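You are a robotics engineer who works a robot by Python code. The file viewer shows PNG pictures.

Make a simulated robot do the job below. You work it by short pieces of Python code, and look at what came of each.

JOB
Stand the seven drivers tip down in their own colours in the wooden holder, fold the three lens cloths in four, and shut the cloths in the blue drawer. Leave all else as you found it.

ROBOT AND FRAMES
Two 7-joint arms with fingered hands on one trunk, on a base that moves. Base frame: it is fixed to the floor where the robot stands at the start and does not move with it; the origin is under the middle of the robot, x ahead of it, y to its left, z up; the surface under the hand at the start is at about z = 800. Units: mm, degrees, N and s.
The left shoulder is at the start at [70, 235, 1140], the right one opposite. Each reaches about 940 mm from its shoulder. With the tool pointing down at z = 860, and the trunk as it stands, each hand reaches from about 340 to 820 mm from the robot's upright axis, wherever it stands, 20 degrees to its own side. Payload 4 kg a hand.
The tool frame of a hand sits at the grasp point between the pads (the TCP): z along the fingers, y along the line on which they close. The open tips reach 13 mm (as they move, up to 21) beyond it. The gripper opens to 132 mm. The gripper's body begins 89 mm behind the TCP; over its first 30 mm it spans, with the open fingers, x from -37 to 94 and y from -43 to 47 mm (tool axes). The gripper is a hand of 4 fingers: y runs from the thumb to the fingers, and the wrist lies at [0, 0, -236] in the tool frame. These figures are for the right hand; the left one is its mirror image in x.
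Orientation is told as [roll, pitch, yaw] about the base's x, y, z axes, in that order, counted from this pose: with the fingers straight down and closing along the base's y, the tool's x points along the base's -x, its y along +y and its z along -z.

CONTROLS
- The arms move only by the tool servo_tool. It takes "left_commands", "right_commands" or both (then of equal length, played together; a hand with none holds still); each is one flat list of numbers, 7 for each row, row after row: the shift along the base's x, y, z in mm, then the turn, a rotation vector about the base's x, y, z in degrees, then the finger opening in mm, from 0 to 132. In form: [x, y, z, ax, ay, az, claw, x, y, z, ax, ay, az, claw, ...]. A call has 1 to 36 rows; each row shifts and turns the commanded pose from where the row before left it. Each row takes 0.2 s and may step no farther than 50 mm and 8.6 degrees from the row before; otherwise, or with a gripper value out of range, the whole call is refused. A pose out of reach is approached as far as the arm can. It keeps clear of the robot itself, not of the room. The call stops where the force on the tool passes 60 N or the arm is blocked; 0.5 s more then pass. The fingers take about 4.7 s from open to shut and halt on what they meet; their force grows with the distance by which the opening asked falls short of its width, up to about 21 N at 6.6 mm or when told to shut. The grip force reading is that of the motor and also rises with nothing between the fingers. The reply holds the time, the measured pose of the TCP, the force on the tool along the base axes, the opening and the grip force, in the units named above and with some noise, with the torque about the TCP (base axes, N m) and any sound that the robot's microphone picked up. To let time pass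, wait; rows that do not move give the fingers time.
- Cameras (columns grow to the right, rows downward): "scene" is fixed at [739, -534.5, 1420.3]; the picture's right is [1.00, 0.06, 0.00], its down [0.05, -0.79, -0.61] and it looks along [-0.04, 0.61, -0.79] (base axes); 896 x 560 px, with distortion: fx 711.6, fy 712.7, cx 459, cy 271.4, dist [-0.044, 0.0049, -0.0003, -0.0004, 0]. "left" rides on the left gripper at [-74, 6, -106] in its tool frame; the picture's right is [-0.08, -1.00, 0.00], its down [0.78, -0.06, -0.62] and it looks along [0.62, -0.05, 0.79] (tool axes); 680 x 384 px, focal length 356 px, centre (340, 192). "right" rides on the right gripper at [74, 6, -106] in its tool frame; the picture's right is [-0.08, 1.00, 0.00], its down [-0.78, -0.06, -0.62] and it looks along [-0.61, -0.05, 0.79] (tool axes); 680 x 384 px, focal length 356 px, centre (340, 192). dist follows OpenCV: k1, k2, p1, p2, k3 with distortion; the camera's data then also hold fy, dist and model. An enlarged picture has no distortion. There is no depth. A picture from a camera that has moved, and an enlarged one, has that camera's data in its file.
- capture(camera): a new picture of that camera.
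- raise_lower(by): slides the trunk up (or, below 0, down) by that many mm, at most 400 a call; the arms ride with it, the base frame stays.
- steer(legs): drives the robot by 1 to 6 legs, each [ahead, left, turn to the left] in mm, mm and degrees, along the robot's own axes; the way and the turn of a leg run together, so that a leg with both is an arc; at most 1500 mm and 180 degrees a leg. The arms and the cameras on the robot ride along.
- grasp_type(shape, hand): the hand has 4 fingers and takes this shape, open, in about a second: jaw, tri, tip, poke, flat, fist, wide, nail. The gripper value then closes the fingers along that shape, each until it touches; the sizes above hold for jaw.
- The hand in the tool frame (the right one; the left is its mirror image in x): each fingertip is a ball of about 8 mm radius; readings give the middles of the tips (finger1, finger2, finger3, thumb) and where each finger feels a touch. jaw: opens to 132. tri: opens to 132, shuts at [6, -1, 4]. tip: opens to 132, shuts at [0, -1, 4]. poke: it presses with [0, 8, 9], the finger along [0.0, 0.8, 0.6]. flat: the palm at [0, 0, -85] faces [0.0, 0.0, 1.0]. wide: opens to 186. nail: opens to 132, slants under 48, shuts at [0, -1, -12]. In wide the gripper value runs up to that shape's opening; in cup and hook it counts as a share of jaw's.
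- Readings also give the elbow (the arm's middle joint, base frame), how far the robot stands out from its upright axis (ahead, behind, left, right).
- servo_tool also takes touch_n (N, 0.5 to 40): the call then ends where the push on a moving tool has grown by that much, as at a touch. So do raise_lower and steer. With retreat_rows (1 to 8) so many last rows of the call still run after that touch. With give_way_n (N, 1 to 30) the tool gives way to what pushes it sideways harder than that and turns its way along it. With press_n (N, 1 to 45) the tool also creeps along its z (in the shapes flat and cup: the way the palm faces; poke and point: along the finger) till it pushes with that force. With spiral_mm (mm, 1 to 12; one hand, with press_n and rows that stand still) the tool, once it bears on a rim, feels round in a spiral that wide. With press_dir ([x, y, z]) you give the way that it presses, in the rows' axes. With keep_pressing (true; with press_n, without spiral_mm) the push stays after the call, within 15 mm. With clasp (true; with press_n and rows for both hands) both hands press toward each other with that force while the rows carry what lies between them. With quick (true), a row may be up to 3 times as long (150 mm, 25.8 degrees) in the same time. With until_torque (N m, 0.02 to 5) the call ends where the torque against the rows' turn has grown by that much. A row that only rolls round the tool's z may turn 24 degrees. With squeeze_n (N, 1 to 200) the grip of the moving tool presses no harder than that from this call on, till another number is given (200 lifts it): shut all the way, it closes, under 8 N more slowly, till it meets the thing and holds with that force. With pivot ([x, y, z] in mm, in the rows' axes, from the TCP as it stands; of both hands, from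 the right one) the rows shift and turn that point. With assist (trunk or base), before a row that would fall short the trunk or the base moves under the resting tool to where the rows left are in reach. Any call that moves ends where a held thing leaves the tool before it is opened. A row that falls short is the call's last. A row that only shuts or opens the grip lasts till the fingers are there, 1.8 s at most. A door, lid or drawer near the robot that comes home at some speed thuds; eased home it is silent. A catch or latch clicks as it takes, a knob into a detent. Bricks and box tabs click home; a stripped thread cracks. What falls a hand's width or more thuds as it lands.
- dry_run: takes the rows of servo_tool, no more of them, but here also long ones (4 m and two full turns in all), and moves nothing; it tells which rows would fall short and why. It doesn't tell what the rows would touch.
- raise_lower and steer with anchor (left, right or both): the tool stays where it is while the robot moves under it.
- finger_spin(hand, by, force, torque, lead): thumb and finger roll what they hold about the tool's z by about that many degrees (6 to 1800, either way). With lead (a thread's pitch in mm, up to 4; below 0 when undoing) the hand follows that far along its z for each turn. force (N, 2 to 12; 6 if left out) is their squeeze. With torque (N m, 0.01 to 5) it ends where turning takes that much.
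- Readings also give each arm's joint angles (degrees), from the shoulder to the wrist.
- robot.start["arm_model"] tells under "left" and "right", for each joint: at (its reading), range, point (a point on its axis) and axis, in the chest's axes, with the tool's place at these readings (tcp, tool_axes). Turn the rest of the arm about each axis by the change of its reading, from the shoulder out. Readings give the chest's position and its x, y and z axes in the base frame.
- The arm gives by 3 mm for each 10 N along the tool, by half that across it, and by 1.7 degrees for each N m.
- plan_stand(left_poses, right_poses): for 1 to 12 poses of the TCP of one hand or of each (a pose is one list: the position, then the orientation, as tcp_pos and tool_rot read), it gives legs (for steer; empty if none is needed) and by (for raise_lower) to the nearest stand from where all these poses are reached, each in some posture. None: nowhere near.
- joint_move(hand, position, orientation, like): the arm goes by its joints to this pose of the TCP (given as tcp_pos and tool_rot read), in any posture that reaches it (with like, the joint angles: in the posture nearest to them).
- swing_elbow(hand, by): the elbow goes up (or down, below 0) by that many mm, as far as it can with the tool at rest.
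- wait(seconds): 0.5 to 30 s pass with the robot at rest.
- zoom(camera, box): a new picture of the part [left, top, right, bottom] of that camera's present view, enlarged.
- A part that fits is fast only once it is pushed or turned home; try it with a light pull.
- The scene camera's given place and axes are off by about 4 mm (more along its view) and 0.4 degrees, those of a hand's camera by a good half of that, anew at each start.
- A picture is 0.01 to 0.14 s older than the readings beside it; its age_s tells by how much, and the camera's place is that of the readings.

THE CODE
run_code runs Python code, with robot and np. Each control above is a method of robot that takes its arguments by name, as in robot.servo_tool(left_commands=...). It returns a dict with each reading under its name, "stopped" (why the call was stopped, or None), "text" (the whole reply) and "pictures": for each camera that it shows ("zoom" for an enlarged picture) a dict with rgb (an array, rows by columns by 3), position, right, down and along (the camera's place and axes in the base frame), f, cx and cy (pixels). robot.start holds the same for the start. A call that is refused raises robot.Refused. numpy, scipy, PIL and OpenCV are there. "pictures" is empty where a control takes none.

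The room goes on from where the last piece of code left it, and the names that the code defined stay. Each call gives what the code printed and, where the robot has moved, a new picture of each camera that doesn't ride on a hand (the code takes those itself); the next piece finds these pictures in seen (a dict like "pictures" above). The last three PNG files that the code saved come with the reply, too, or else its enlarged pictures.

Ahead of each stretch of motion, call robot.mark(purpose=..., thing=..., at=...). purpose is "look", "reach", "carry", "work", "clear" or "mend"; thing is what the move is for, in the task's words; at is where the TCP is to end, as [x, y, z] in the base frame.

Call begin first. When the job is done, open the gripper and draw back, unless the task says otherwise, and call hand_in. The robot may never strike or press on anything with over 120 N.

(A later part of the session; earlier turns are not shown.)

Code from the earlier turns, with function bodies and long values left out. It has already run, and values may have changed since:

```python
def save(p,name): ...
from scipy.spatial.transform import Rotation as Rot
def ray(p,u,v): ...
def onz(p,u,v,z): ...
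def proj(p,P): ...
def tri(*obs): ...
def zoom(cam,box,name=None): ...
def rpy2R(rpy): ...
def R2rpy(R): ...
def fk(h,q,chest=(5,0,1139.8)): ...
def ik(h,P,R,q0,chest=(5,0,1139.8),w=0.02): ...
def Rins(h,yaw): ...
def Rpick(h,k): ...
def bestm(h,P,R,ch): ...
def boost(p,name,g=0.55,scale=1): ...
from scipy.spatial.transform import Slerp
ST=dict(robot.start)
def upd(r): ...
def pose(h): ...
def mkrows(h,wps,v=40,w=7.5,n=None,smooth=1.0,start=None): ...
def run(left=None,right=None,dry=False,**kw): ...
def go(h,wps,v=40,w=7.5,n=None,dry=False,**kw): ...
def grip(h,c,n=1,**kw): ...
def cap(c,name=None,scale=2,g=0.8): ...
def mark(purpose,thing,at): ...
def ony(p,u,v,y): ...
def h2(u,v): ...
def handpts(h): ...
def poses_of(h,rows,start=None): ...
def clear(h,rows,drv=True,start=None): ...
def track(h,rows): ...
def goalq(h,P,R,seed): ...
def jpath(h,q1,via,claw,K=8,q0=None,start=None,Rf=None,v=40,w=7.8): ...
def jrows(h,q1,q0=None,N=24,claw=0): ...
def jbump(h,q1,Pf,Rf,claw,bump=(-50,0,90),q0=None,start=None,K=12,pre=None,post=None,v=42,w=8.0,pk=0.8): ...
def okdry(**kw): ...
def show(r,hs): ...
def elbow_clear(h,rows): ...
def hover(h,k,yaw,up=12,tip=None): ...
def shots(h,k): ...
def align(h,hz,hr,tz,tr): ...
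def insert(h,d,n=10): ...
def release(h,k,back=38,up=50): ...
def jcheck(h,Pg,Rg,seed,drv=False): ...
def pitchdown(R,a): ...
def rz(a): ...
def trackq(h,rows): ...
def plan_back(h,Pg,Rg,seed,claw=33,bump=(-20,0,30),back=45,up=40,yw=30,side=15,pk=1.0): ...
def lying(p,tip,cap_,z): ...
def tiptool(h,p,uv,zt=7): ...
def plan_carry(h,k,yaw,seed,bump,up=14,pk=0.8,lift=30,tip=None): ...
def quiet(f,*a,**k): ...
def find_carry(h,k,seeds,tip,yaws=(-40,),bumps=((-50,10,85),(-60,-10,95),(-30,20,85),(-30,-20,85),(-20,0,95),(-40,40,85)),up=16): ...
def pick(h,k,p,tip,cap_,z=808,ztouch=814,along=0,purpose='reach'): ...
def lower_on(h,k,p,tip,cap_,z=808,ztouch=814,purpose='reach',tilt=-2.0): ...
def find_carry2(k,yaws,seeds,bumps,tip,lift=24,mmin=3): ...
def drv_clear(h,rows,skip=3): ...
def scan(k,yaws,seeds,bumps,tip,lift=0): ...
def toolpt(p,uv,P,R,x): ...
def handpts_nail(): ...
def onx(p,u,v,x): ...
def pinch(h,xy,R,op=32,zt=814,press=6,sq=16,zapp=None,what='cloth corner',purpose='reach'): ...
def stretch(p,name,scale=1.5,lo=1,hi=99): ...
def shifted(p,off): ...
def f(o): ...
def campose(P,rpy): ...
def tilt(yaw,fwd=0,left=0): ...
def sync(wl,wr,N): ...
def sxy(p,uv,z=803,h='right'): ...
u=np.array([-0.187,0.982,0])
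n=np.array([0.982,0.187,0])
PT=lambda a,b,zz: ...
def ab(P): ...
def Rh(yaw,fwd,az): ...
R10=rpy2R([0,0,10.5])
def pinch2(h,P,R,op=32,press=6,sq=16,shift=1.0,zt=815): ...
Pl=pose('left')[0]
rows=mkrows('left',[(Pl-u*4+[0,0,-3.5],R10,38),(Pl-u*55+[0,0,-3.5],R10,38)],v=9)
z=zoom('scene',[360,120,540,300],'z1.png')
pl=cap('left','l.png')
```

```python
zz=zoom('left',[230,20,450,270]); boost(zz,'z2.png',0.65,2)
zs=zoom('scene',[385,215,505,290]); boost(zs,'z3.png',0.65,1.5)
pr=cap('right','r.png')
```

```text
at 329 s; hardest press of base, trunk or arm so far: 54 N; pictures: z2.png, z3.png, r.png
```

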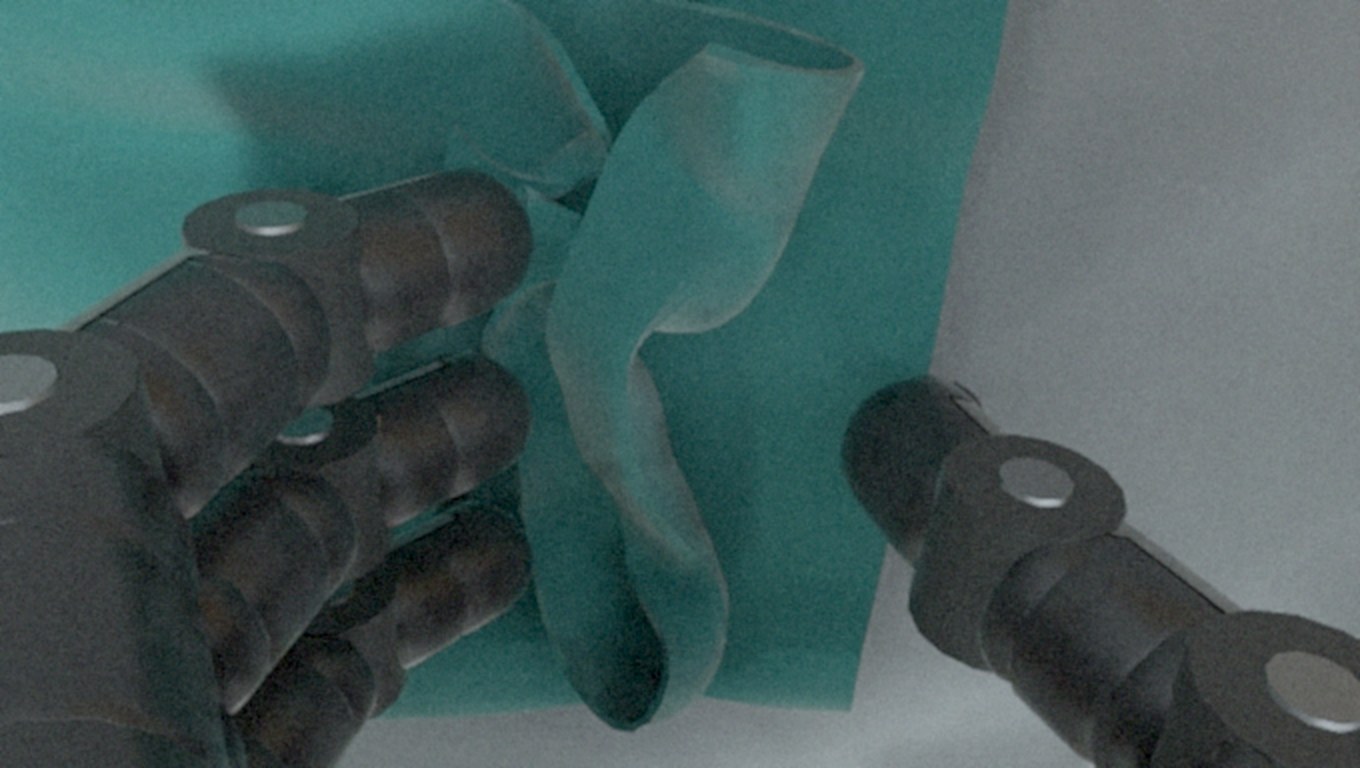

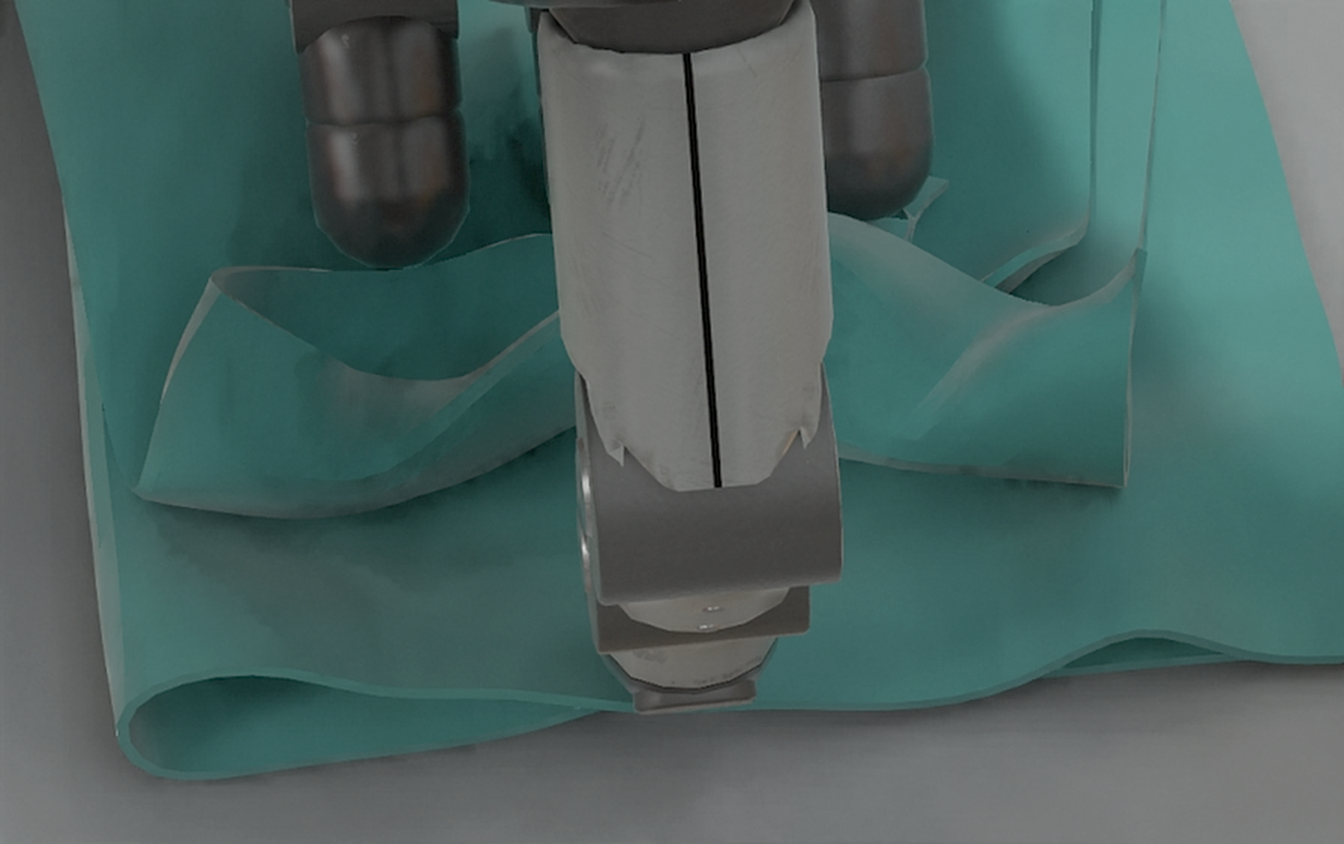

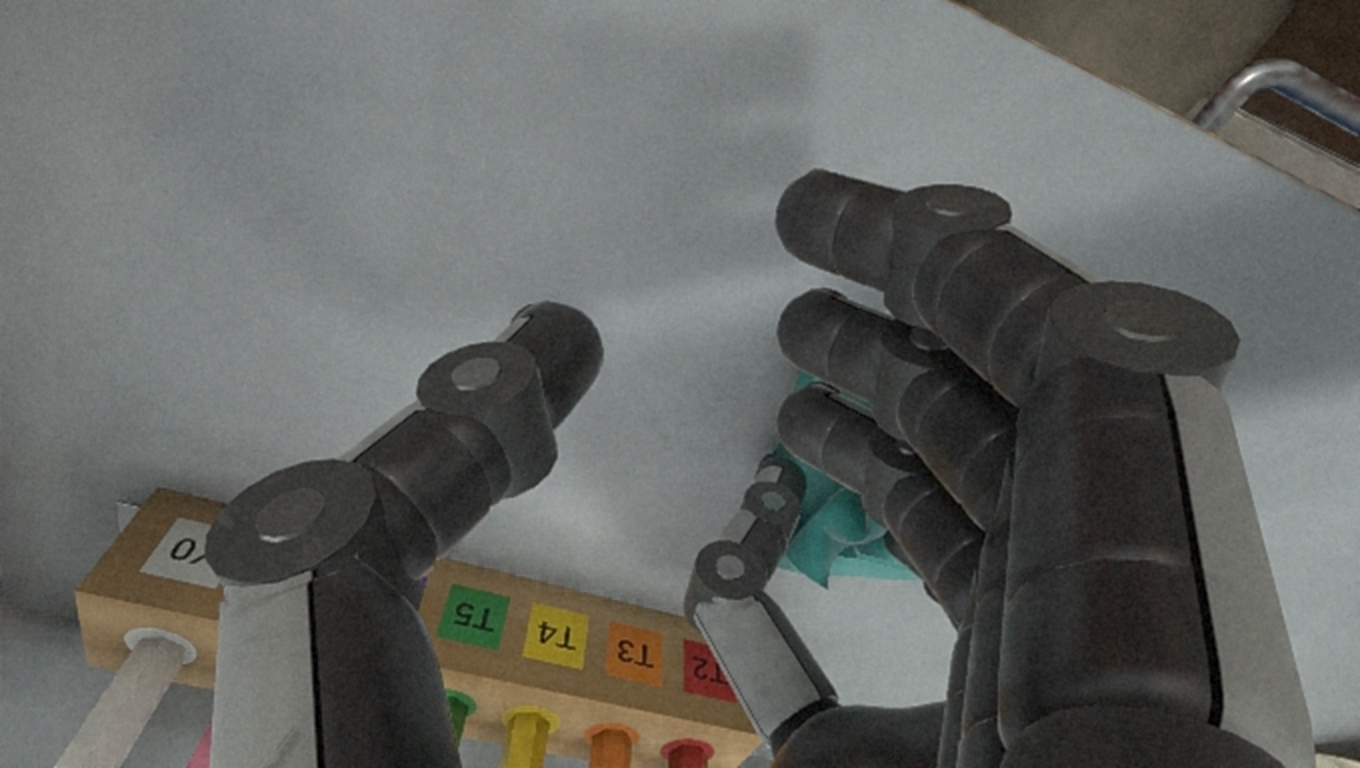

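```python
for uv,zz in (((243,255),815),((550,217),812),((281,498),808),((627,480),803),((284,436),812),((560,432),808)): P=sxy(z,uv,zz,'right'); print(ab(P),P.round())
print(ab(pose('left')[0]))
Rp=Rh(90,45,10)
pin=PT(40,-92,822); print(pin)
rows=mkrows('right',[([545,-115,900],Rh(55,15,5),16),([545,-10,880],Rh(85,38,10),4),(pin-n*12+[0,0,16],Rp,4),(pin,Rp,4)],v=25)
print(len(rows)); okdry(right=rows); elbow_clear('right',rows)
```

```text
[  57.7 -117.2] [608.  24. 815.]
[65.7 -0.9] [721.  54. 812.]
[ -51.4 -111.4] [634. -82. 808.]
[-54.8   8.8] [753. -63. 803.]
[ -27.5 -108.3] [633. -58. 812.]
[-34.6 -12. ] [729. -47. 808.]
[-20.8 -52.6]
[636.12  11.64 822.  ]
18
every row is in reach
right fingertips at the last pose, as now bent (base frame): [[627.0, -12.0, 801.0], [623.0, 10.0, 801.0], [619.0, 33.0, 801.0], [657.0, 16.0, 837.0]]
elbow: cabinet 225 left wall 555 q end [ 110.    4. -127.  115.  -55.  -40.    7.] [ 478. -231. 1244.]
at 329 s; hardest press of base, trunk or arm so far: 54 N; pictures: scene
```

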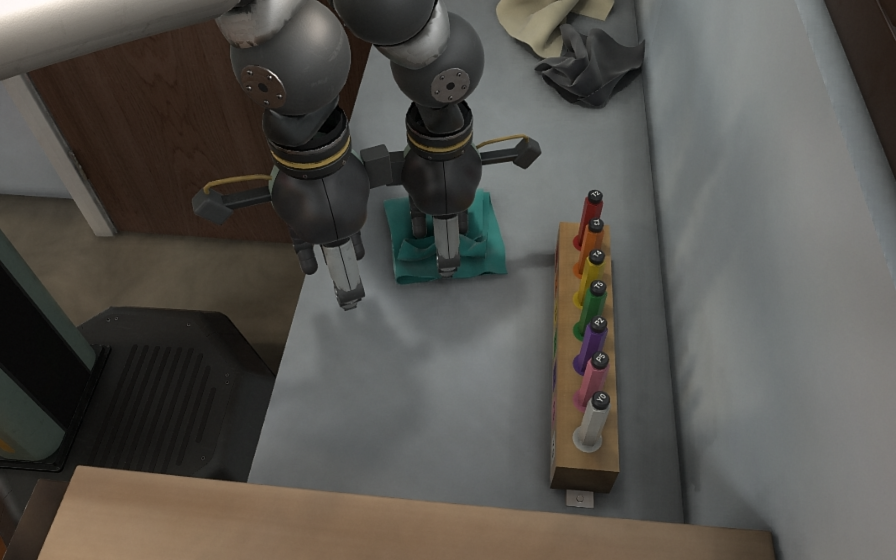

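```python
pin=PT(41,-97,831)
mark('reach','teal cloth',list(pin))
rows=mkrows('right',[([545,-115,900],Rh(55,15,5),16),([545,-10,885],Rh(85,38,10),6),(pin-n*14+[0,0,22],Rp,6),(pin+[0,0,4],Rp,6)],v=25)
if okdry(right=rows):
    r=run(right=rows)
    if not r['stopped']:
        r=run(right=[[0,0,0,0,0,0,6]]*4,press_n=5,press_dir=[0,0,-1],keep_pressing=True)
pl=cap('left','l.png');pr=cap('right','r.png')
```

```text
every row is in reach
right fingertips at the last pose, as now bent (base frame): [[621.0, -12.0, 814.0], [617.0, 10.0, 814.0], [613.0, 33.0, 815.0], [652.0, 16.0, 851.0]]
t 332.3 stopped: None
  right [630.4, 12.6, 835.4] [-45.0, -0.3, 99.9] F [-2.8, 0.1, 0.6] op 5.5 g 0.1 q [112, 5, -125, 118, -58, -40, 10] el [475, -231, 1254]
   ['left_touch: [-, -, [30.1, 57.3, -43.0], -]', 'right_touch: [-, -, -, [7.1, -29.3, -11.3]]']
t 333.6 stopped: None
  right [630.4, 12.4, 830.3] [-45.1, -0.2, 99.9] F [-3.3, 0.8, 1.9] op 6.2 g 0.1 q [111, 5, -126, 118, -58, -40, 10] el [476, -231, 1250]
   ['left_mean force: [2.62, -1.2, -0.3]', 'left_touch: [-, -, [29.9, 55.8, -43.4], -]', 'right_mean force: [-2.64, 0.59, 1.04]', 'right_still pressing with: 5', 'right_touch: [-, -, -, [7.0, -35.3, -15.3]]']
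at 334 s; hardest press of base, trunk or arm so far: 54 N; pictures: scene, l.png, r.png
```

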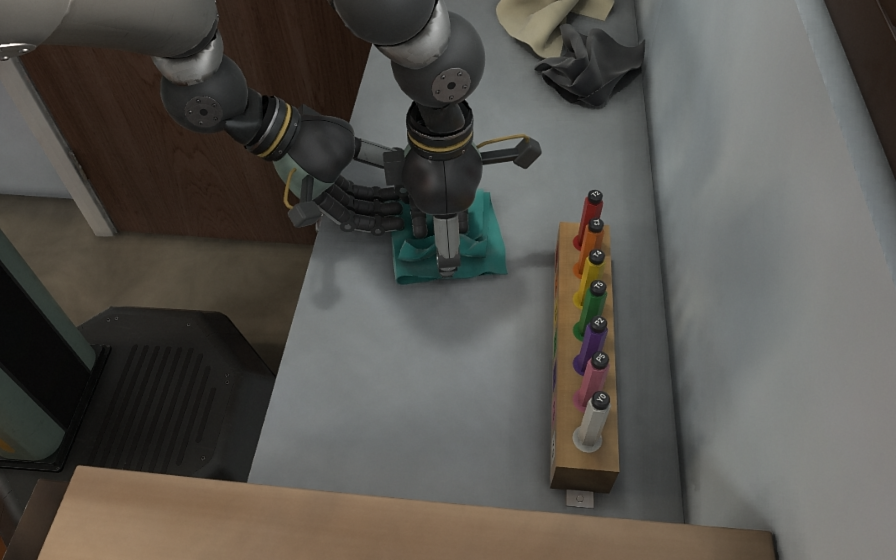

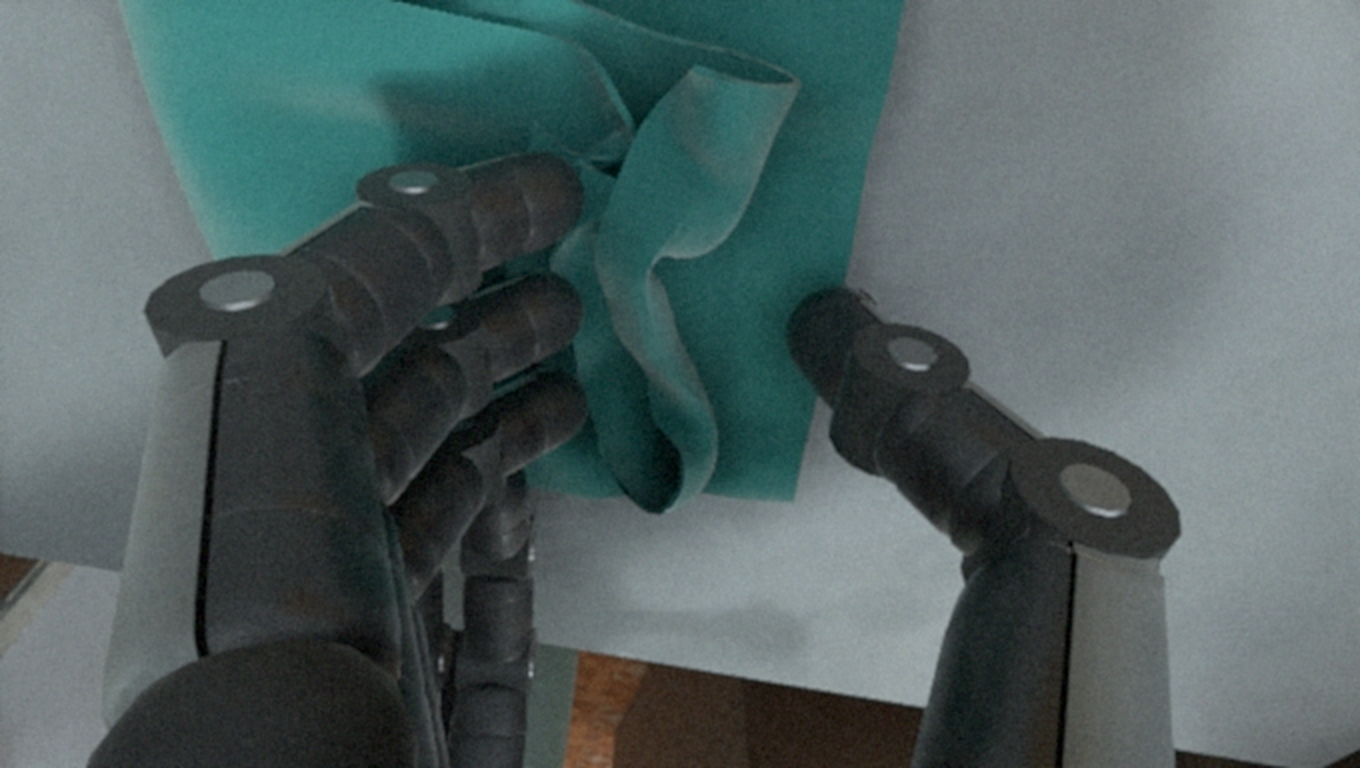

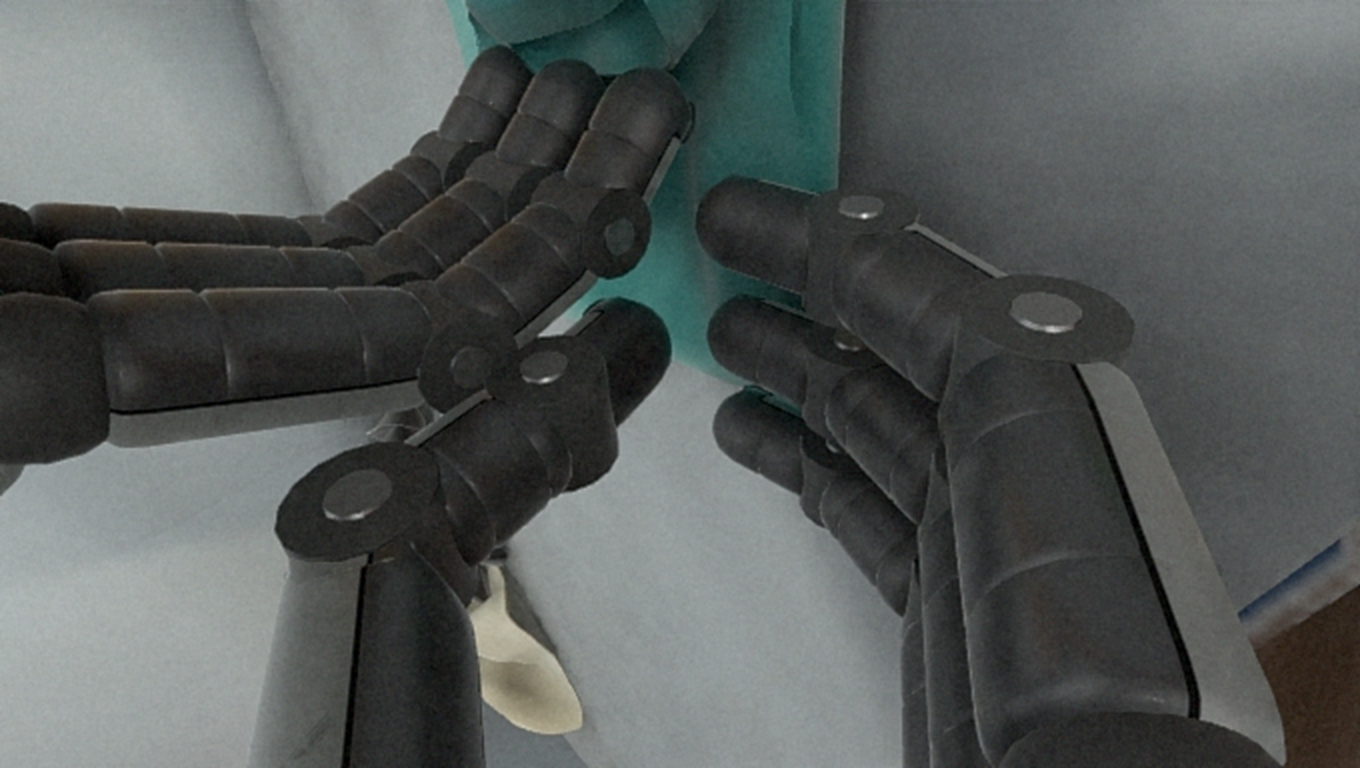

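```python
r=run(right=[list(-n*6+[0,0,-3])+[0,0,0,6]]+[[0,0,0,0,0,0,6]]*6,press_n=5,press_dir=[0,0,-1],keep_pressing=True)
if r['right_wrist_force'][2]>2.5:
    Pl=pose('left')[0]
    mark('work','teal cloth',list(Pl-u*45))
    rows=mkrows('left',[(Pl-u*42+[0,0,-0.5],R10,38)],v=8)
    r=run(left=rows); print(r['right_wrist_force'])
z=zoom('scene',[360,120,540,300],'z1.png')
pl=cap('left','l.png');pr=cap('right','r.png')
```

```text
t 335.5 stopped: None
  right [624.8, 11.3, 820.7] [-45.0, -0.4, 99.9] F [-0.6, -1.1, 3.6] op 6.0 g 0.0 q [110, 4, -126, 118, -58, -42, 11] el [478, -229, 1242]
   ['left_mean force: [0.03, 0.15, 0.04]', 'right_mean force: [-0.15, -0.73, 1.36]', 'right_still pressing with: 5', 'right_touch: [[22.9, 33.1, -2.8], -, -, -]']
t 337.6 stopped: None
  left [693.0, -82.8, 820.8] [0.0, -0.1, 10.4] F [-0.3, 1.3, 0.9] op 37.4 g 0.0 q [102, -20, -128, 42, -68, 37, -103] el [460, 101, 1187]
   ['right_still pressing with: 5']
[0.5, -1.5, 6.0]
at 338 s; hardest press of base, trunk or arm so far: 54 N; pictures: scene, z1.png, l.png, r.png
```

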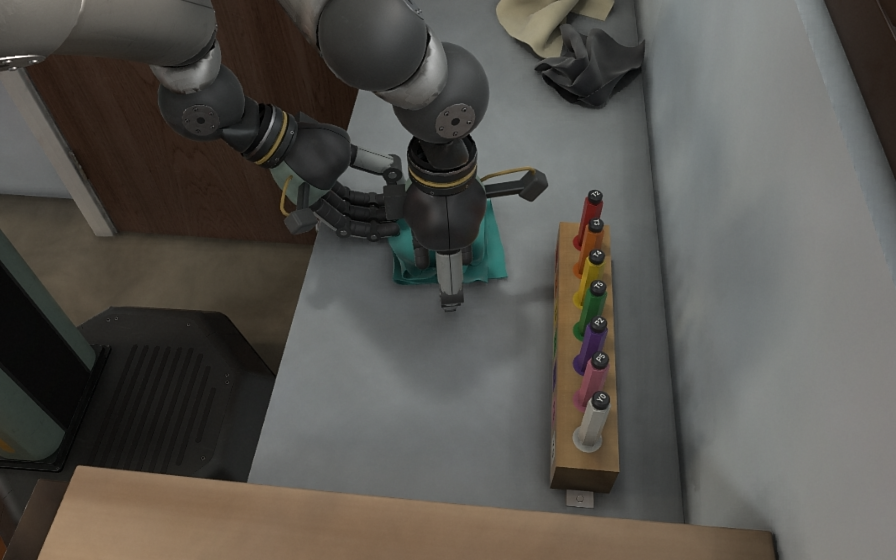

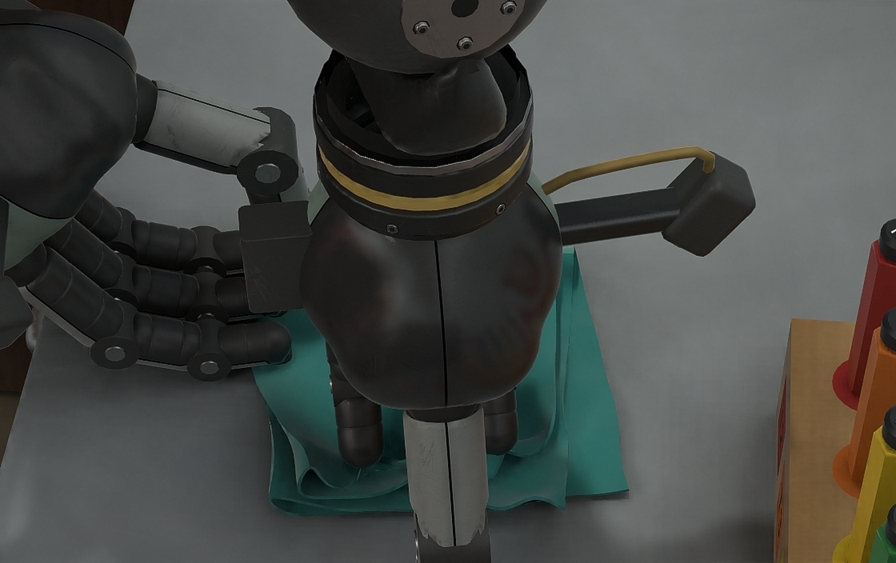

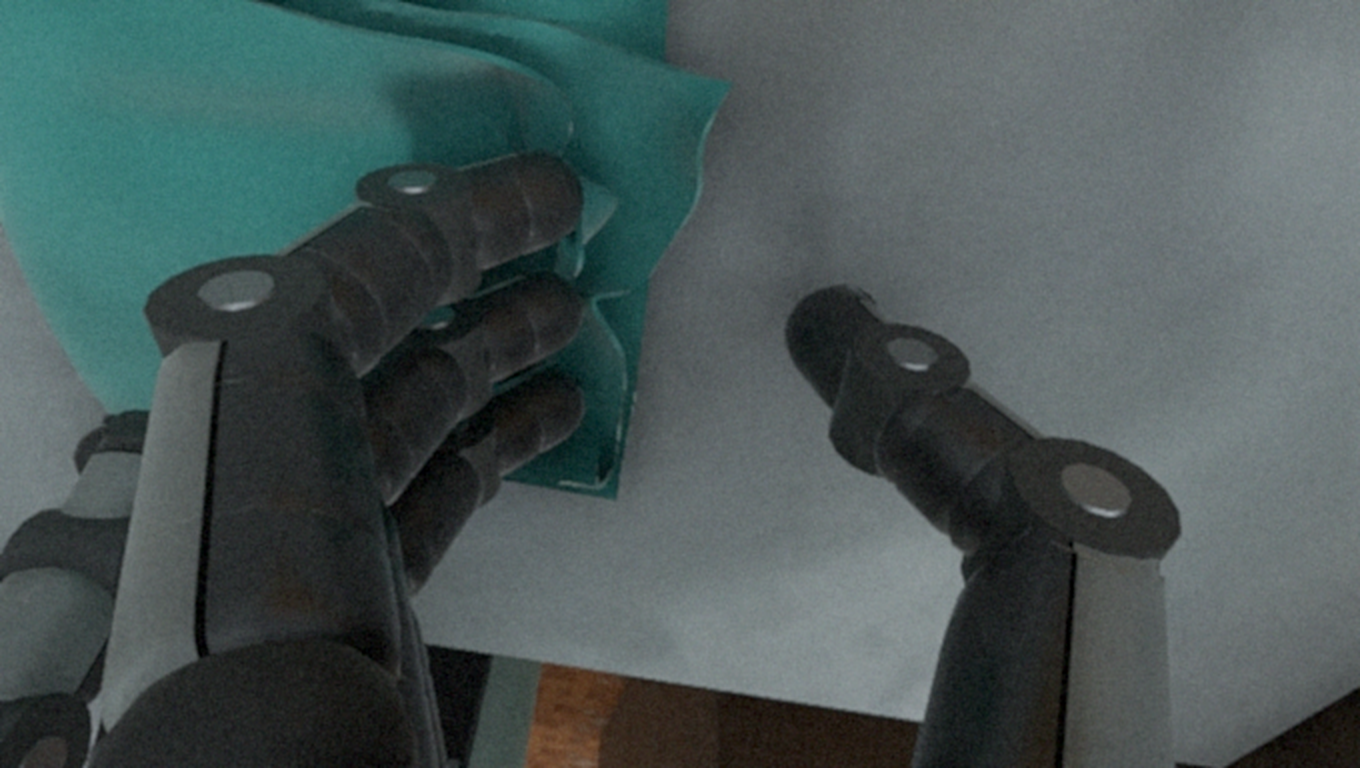

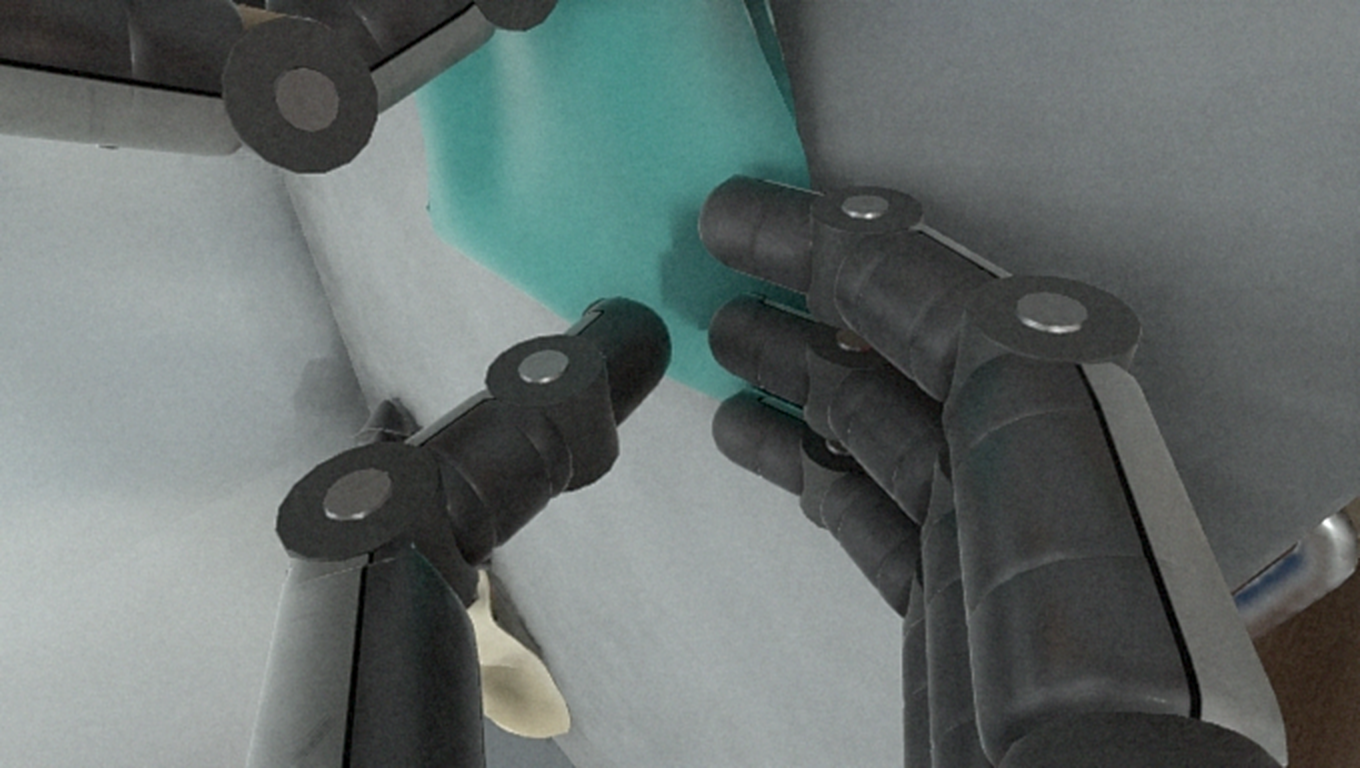

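```python
Pl=pose('left')[0]
rows=mkrows('left',[(Pl-u*20+[0,0,-0.5],R10,38),(Pl-u*26+[8,0,12],R10,38)],v=7)
if okdry(left=rows):
    r=run(left=rows); print(r['right_wrist_force'])
z=zoom('scene',[360,120,540,300],'z1.png')
pl=cap('left','l.png')
```

```text
left hand would fall short: row 4, 5, 6, 7 (row 4: joint 2 at its end (1 is at the shoulder); short by 5.0 mm and 0.0 degrees; no clear posture reaches the last pose from here; it does with the base 100.0 mm ahead and 0.0 to the left; it does with the tool turned by [-15.0, -3.0, 0.0] degrees about the base axes; with assist the robot looks for a place from which the rows are in reach)
left fingertips at the last pose, as now bent (base frame): [[724.0, -77.0, 828.0], [701.0, -81.0, 828.0], [679.0, -85.0, 828.0], [711.0, -136.0, 829.0]]
at 338 s; hardest press of base, trunk or arm so far: 54 N; pictures: scene, z1.png, l.png
```

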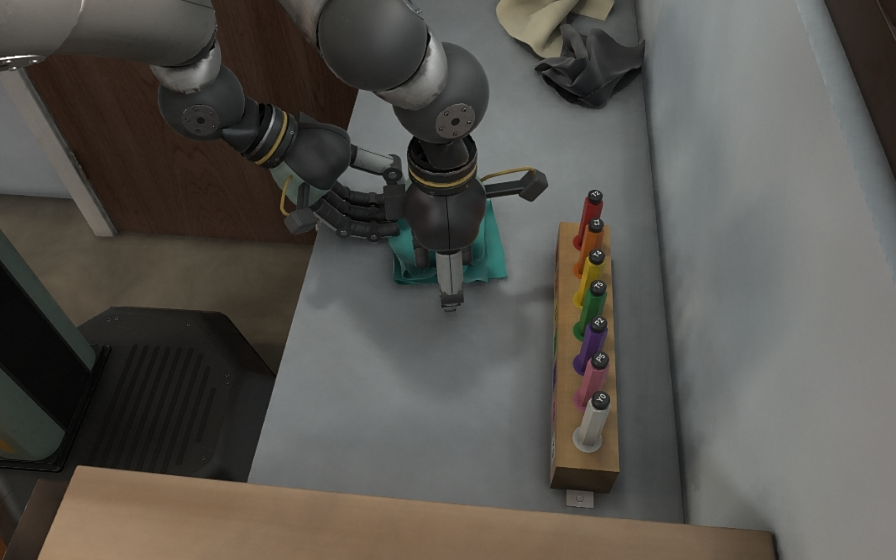

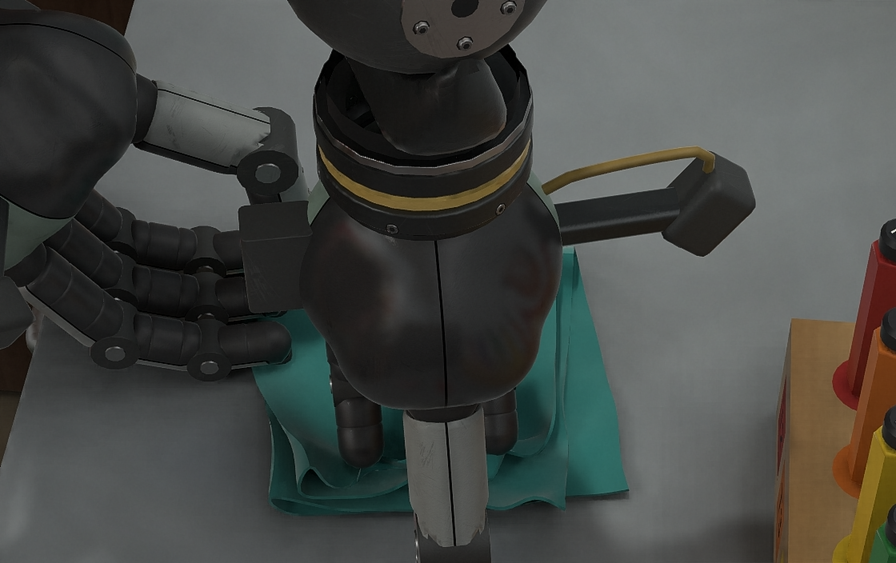

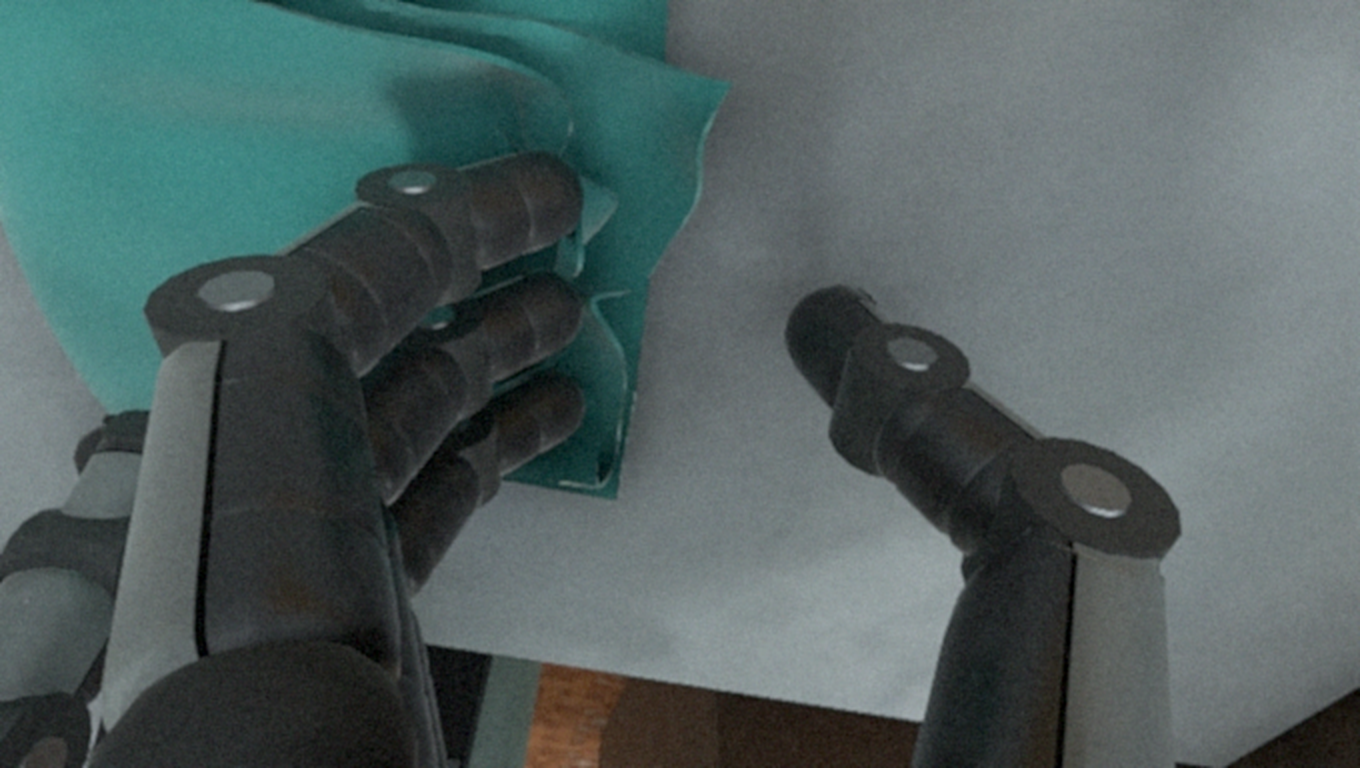

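```python
Pl=pose('left')[0]
rows=mkrows('left',[(Pl-u*22+[0,0,2.5],tilt(10.5,0,-7),38),(Pl-u*28+[0,0,18],tilt(10.5,0,-10),38)],v=7)
if okdry(left=rows):
    r=run(left=rows); print(r['right_wrist_force'])
z=zoom('scene',[360,120,540,300],'z1.png')
pl=cap('left','l.png')
```

```text
every row is in reach
left fingertips at the last pose, as now bent (base frame): [[716.0, -80.0, 829.0], [694.0, -84.0, 829.0], [671.0, -88.0, 830.0], [704.0, -138.0, 840.0]]
t 339.8 stopped: None
  left [699.0, -110.0, 838.7] [-9.8, 1.8, 10.3] F [0.2, 0.2, 0.0] op 37.2 g 0.0 q [102, -14, -119, 48, -63, 34, -101] el [472, 136, 1195]
   ['right_still pressing with: 5']
[0.1, -0.8, 4.4]
at 340 s; hardest press of base, trunk or arm so far: 54 N; pictures: scene, z1.png, l.png
```

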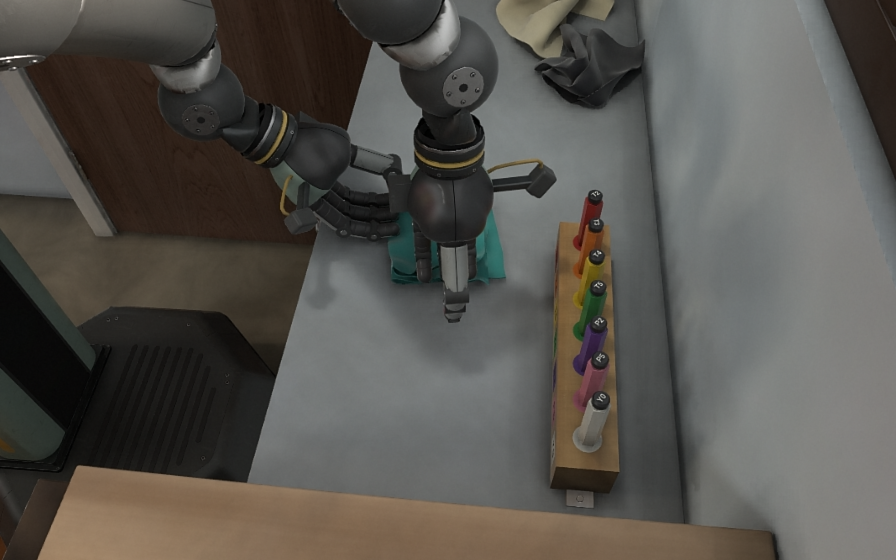

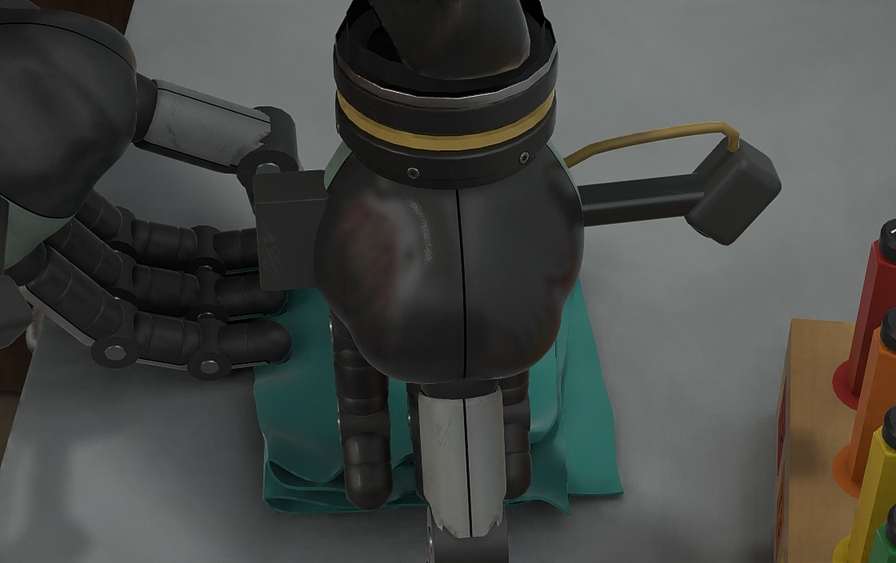

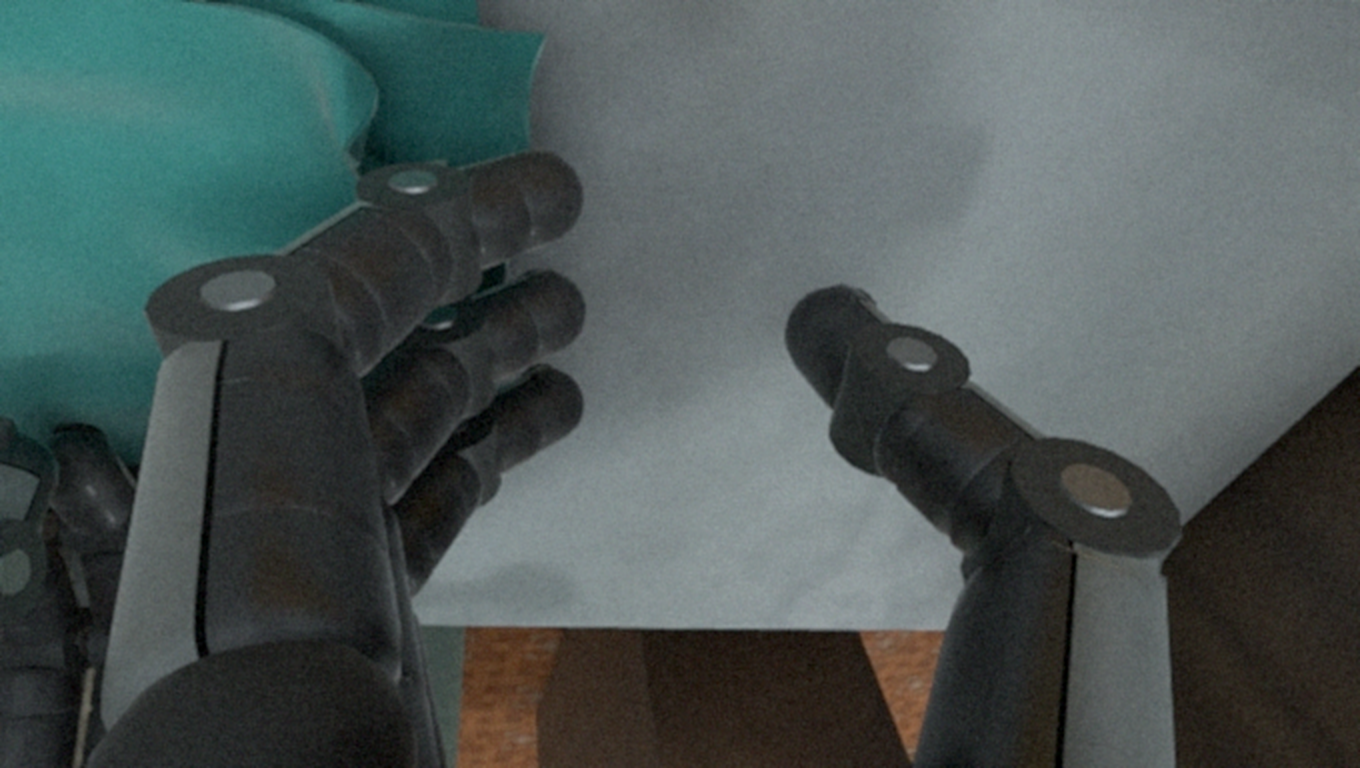

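```python
ch0=np.array(ST['chest position'],float); print(ch0)
for h,az,yy in (('right',0,90),('right',12,85),('left',0,120),('left',-12,125)):
  for dz in (150,220,300):
    for fwd in (45,55):
        ch=ch0+[0,0,dz]
        q=np.array(ST[h+'_joint angles'],float); R0_=pose(h)[1]; P0=pose(h)[0]+[0,0,dz]
        R=Rh(90,fwd,az); sl=Slerp([0,1],Rot.from_matrix([R0_,R]))
        for t in np.linspace(0,1,8): q,e=ik(h,P0*(1-t)+np.array([523,yy,735])*t,sl(t).as_matrix(),q,ch,w=0.1)
        es=[]
        for x in (523,460,400,350,320):
            q,e=ik(h,np.array([x,yy,735.]),R,q,ch,w=0.1); es.append(int(e))
        pts=fk(h,q,ch)[2]
        print(h,az,dz,fwd,es,q.round().astype(int).tolist(),pts[3].round().astype(int).tolist(),pts[5].round().astype(int).tolist())
```

```text
[  78.9    7.1 1140.8]
right 0 150 45 [0, 6, 26, 42, 52] [57, -20, -136, 98, -81, -68, 44] [400, -89, 1100] [206, 47, 910]
right 0 150 55 [0, 0, 0, 0, 0] [35, -6, -126, 92, -34, -112, -22] [328, -165, 1002] [127, 89, 871]
right 0 220 45 [0, 0, 0, 0, 0] [29, -12, -120, 73, -80, -98, 19] [294, -128, 1063] [153, 90, 902]
right 0 220 55 [0, 0, 0, 0, 0] [29, -14, -129, 71, -58, -104, 6] [290, -123, 1063] [126, 90, 871]
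right 0 300 45 [0, 0, 0, 0, 0] [32, -17, -141, 62, -36, -82, -6] [296, -106, 1152] [153, 90, 902]
right 0 300 55 [0, 0, 5, 9, 10] [27, -19, -144, 55, -27, -88, -13] [267, -96, 1143] [133, 99, 882]
right 12 150 45 [0, 0, 0, 0, 0] [31, 1, -111, 98, -77, -106, -3] [312, -204, 987] [157, 50, 902]
right 12 150 55 [0, 0, 0, 0, 0] [35, -4, -124, 95, -62, -111, -3] [329, -178, 1000] [131, 45, 871]
right 12 220 45 [0, 0, 0, 0, 0] [43, -9, -136, 89, -41, -91, -11] [358, -151, 1097] [157, 50, 902]
right 12 220 55 [1, 5, 2, 0, 0] [40, -14, -144, 82, -39, -98, -6] [337, -125, 1090] [131, 45, 871]
right 12 300 45 [0, 0, 0, 1, 0] [26, -5, -144, 65, 50, -72, -94] [271, -181, 1120] [157, 50, 902]
right 12 300 55 [0, 0, 0, 0, 0] [13, -8, -144, 46, 68, -62, -107] [199, -163, 1103] [131, 45, 871]
left 0 150 45 [0, 0, 0, 0, 0] [53, 15, -144, 119, -26, -106, -13] [401, 312, 1066] [153, 120, 902]
left 0 150 55 [1, 0, 0, 0, 11] [49, 13, -144, 115, -33, -112, -6] [388, 300, 1048] [139, 120, 879]
left 0 220 45 [0, 1, 1, 0, 0] [-1, 30, -101, 98, 81, -39, -151] [133, 388, 1045] [153, 120, 902]
left 0 220 55 [0, 1, 0, 0, 0] [-9, 27, -94, 89, 81, -23, -150] [94, 370, 1041] [126, 120, 871]
left 0 300 45 [0, 0, 0, 0, 0] [23, 14, -144, 75, 80, -66, -110] [254, 311, 1118] [153, 120, 902]
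left 0 300 55 [0, 0, 0, 0, 0] [2, 17, -113, 63, 81, -36, -125] [145, 318, 1101] [127, 120, 871]
left -12 150 45 [0, 0, 0, 0, 0] [4, 40, -108, 117, 81, -37, -163] [158, 445, 1008] [157, 160, 902]
left -12 150 55 [0, 0, 0, 0, 0] [-2, 39, -104, 110, 81, -23, -160] [128, 439, 1004] [131, 165, 871]
left -12 220 45 [0, 0, 0, 0, 0] [17, 33, -125, 100, 81, -44, -143] [217, 410, 1064] [157, 160, 902]
left -12 220 55 [0, 0, 0, 0, 0] [5, 33, -113, 92, 81, -27, -145] [160, 406, 1054] [131, 165, 871]
left -12 300 45 [0, 0, 0, 0, 0] [25, 20, -144, 79, 74, -54, -113] [261, 347, 1130] [157, 160, 902]
left -12 300 55 [0, 0, 0, 0, 0] [13, 20, -134, 66, 81, -40, -120] [198, 339, 1111] [131, 165, 871]
at 340 s; hardest press of base, trunk or arm so far: 54 N; pictures: none, as the robot has not moved
```

```python
for h,az,yy in (('right',0,90),('right',12,85),('right',25,80)):
  for dz in (0,100,200,300):
    for fwd in (72,):
        ch=ch0+[0,0,dz]
        q=np.array(ST[h+'_joint angles'],float); R0_=pose(h)[1]; P0=pose(h)[0]+[0,0,dz]
        R=Rh(90,fwd,az); sl=Slerp([0,1],Rot.from_matrix([R0_,R]))
        for t in np.linspace(0,1,8): q,e=ik(h,P0*(1-t)+np.array([523,yy,735])*t,sl(t).as_matrix(),q,ch,w=0.1)
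        es=[];q1=q.copy()
        for x in (523,460,400,350,300):
            q,e=ik(h,np.array([x,yy,735.]),R,q,ch,w=0.1); es.append(int(e))
        pts=fk(h,q,ch)[2]
        print(h,az,dz,fwd,es,q1.round().astype(int).tolist(),q.round().astype(int).tolist(),pts[3].round().astype(int).tolist(),pts[5].round().astype(int).tolist())
zs=zoom('scene',[280,140,380,260]); boost(zs,'z3.png',0.6,1.2)
```

```text
right 0 0 72 [65, 90, 113, 131, 150] [88, -20, -135, 106, -81, -65, 47] [85, -20, -129, 129, -81, -65, 52] [459, -87, 1093] [241, -7, 896]
right 0 100 72 [0, 1, 18, 37, 54] [48, -10, -119, 76, -70, -107, 9] [48, -14, -144, 101, -5, -112, -34] [377, -127, 1002] [119, 63, 838]
right 0 200 72 [3, 0, 0, 0, 12] [46, -20, -144, 57, -38, -89, -2] [26, -19, -144, 64, -34, -112, -7] [265, -97, 1042] [83, 94, 811]
right 0 300 72 [18, 16, 18, 22, 27] [18, -20, -144, 12, 31, -58, -66] [-7, -20, -144, 6, 65, -56, -92] [82, -92, 1126] [91, 70, 847]
right 12 0 72 [0, 2, 23, 42, 61] [59, 3, -114, 105, -68, -108, -5] [68, -14, -144, 126, 0, -112, -41] [443, -127, 994] [142, 4, 847]
right 12 100 72 [0, 0, 4, 23, 41] [57, -12, -133, 83, -74, -100, 21] [50, -13, -144, 105, -21, -112, -25] [385, -134, 1007] [117, 31, 840]
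right 12 200 72 [28, 17, 2, 1, 15] [52, -17, -144, 68, -39, -88, -4] [29, -17, -144, 70, -55, -112, 9] [282, -110, 1044] [91, 47, 821]
right 12 300 72 [10, 7, 9, 12, 16] [15, -16, -144, 8, 43, -44, -75] [-7, -17, -144, 5, 68, -45, -96] [79, -112, 1119] [90, 31, 833]
right 25 0 72 [0, 0, 5, 24, 42] [74, -4, -132, 110, -75, -100, 18] [69, -13, -144, 129, -16, -112, -32] [446, -130, 997] [141, -24, 844]
right 25 100 72 [13, 0, 2, 16, 32] [62, -16, -144, 88, -81, -99, 35] [51, -11, -144, 108, -42, -112, -11] [391, -142, 1011] [124, -7, 842]
right 25 200 72 [57, 42, 25, 19, 27] [57, -15, -144, 77, -36, -85, -12] [32, -15, -144, 76, -75, -112, 22] [300, -121, 1048] [108, 8, 840]
right 25 300 72 [4, 0, 0, 2, 6] [17, -11, -144, 11, 50, -32, -81] [-6, -12, -144, 5, 71, -32, -98] [83, -137, 1110] [100, -17, 818]
at 340 s; hardest press of base, trunk or arm so far: 54 N; pictures: z3.png
```

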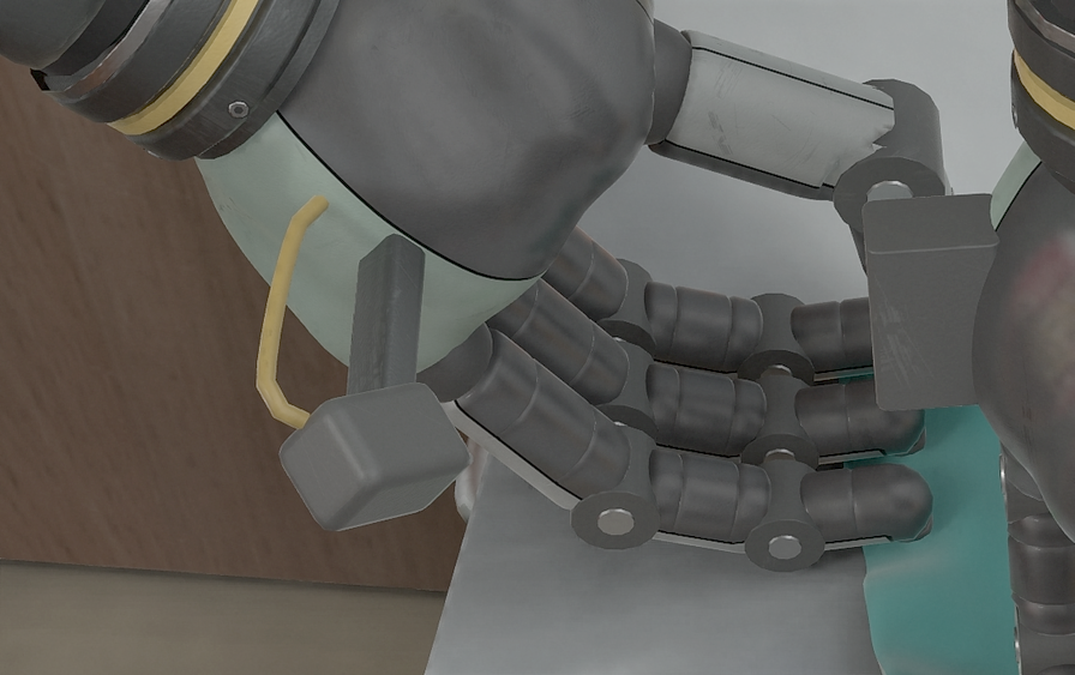

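```python
Rd=Rh(90,72,10)
Pl=pose('left')[0];Pr=pose('right')[0]
mark('reach','blue drawer',[523,92,735])
wr=[(Pr+[-15,-2,22],Rp,8),(np.array([545,25,850]),Rh(90,50,10),16),(np.array([497,60,815]),Rh(90,62,10),26),(np.array([490,84,750]),Rd,32)]
wl=[(Pl+[3,4,25],tilt(10.5,0,-9),38),(np.array([700,-70,895]),tilt(10.5,0,-6),38),(np.array([690,10,905]),R10,40),(np.array([672,60,900]),R10,42)]
rw=sync(wl,wr,18)
if okdry(**rw):
    elbow_clear('right',rw['right'])
    r=run(**rw)
z=zoom('scene',[360,150,540,300],'z1.png')
pl=cap('left','l.png');pr=cap('right','r.png')
```

```text
left max step 22.7 1.5
right max step 20.1 3.0
right hand would fall short: row 11, 12, 13, 14, 15, 16, 17, 18 (row 11: joint 5 at its end (1 is at the shoulder); short by 19.0 mm and 3.0 degrees; another posture of the arm reaches the last pose; with assist the robot looks for a place from which the rows are in reach)
left fingertips at the last pose, as now bent (base frame): [[689.0, 91.0, 895.0], [667.0, 87.0, 895.0], [644.0, 83.0, 895.0], [677.0, 32.0, 896.0]]
right fingertips at the last pose, as now bent (base frame): [[495.0, 61.0, 736.0], [491.0, 84.0, 736.0], [487.0, 107.0, 736.0], [497.0, 85.0, 759.0]]
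at 340 s; hardest press of base, trunk or arm so far: 54 N; pictures: scene, z1.png, l.png, r.png
```

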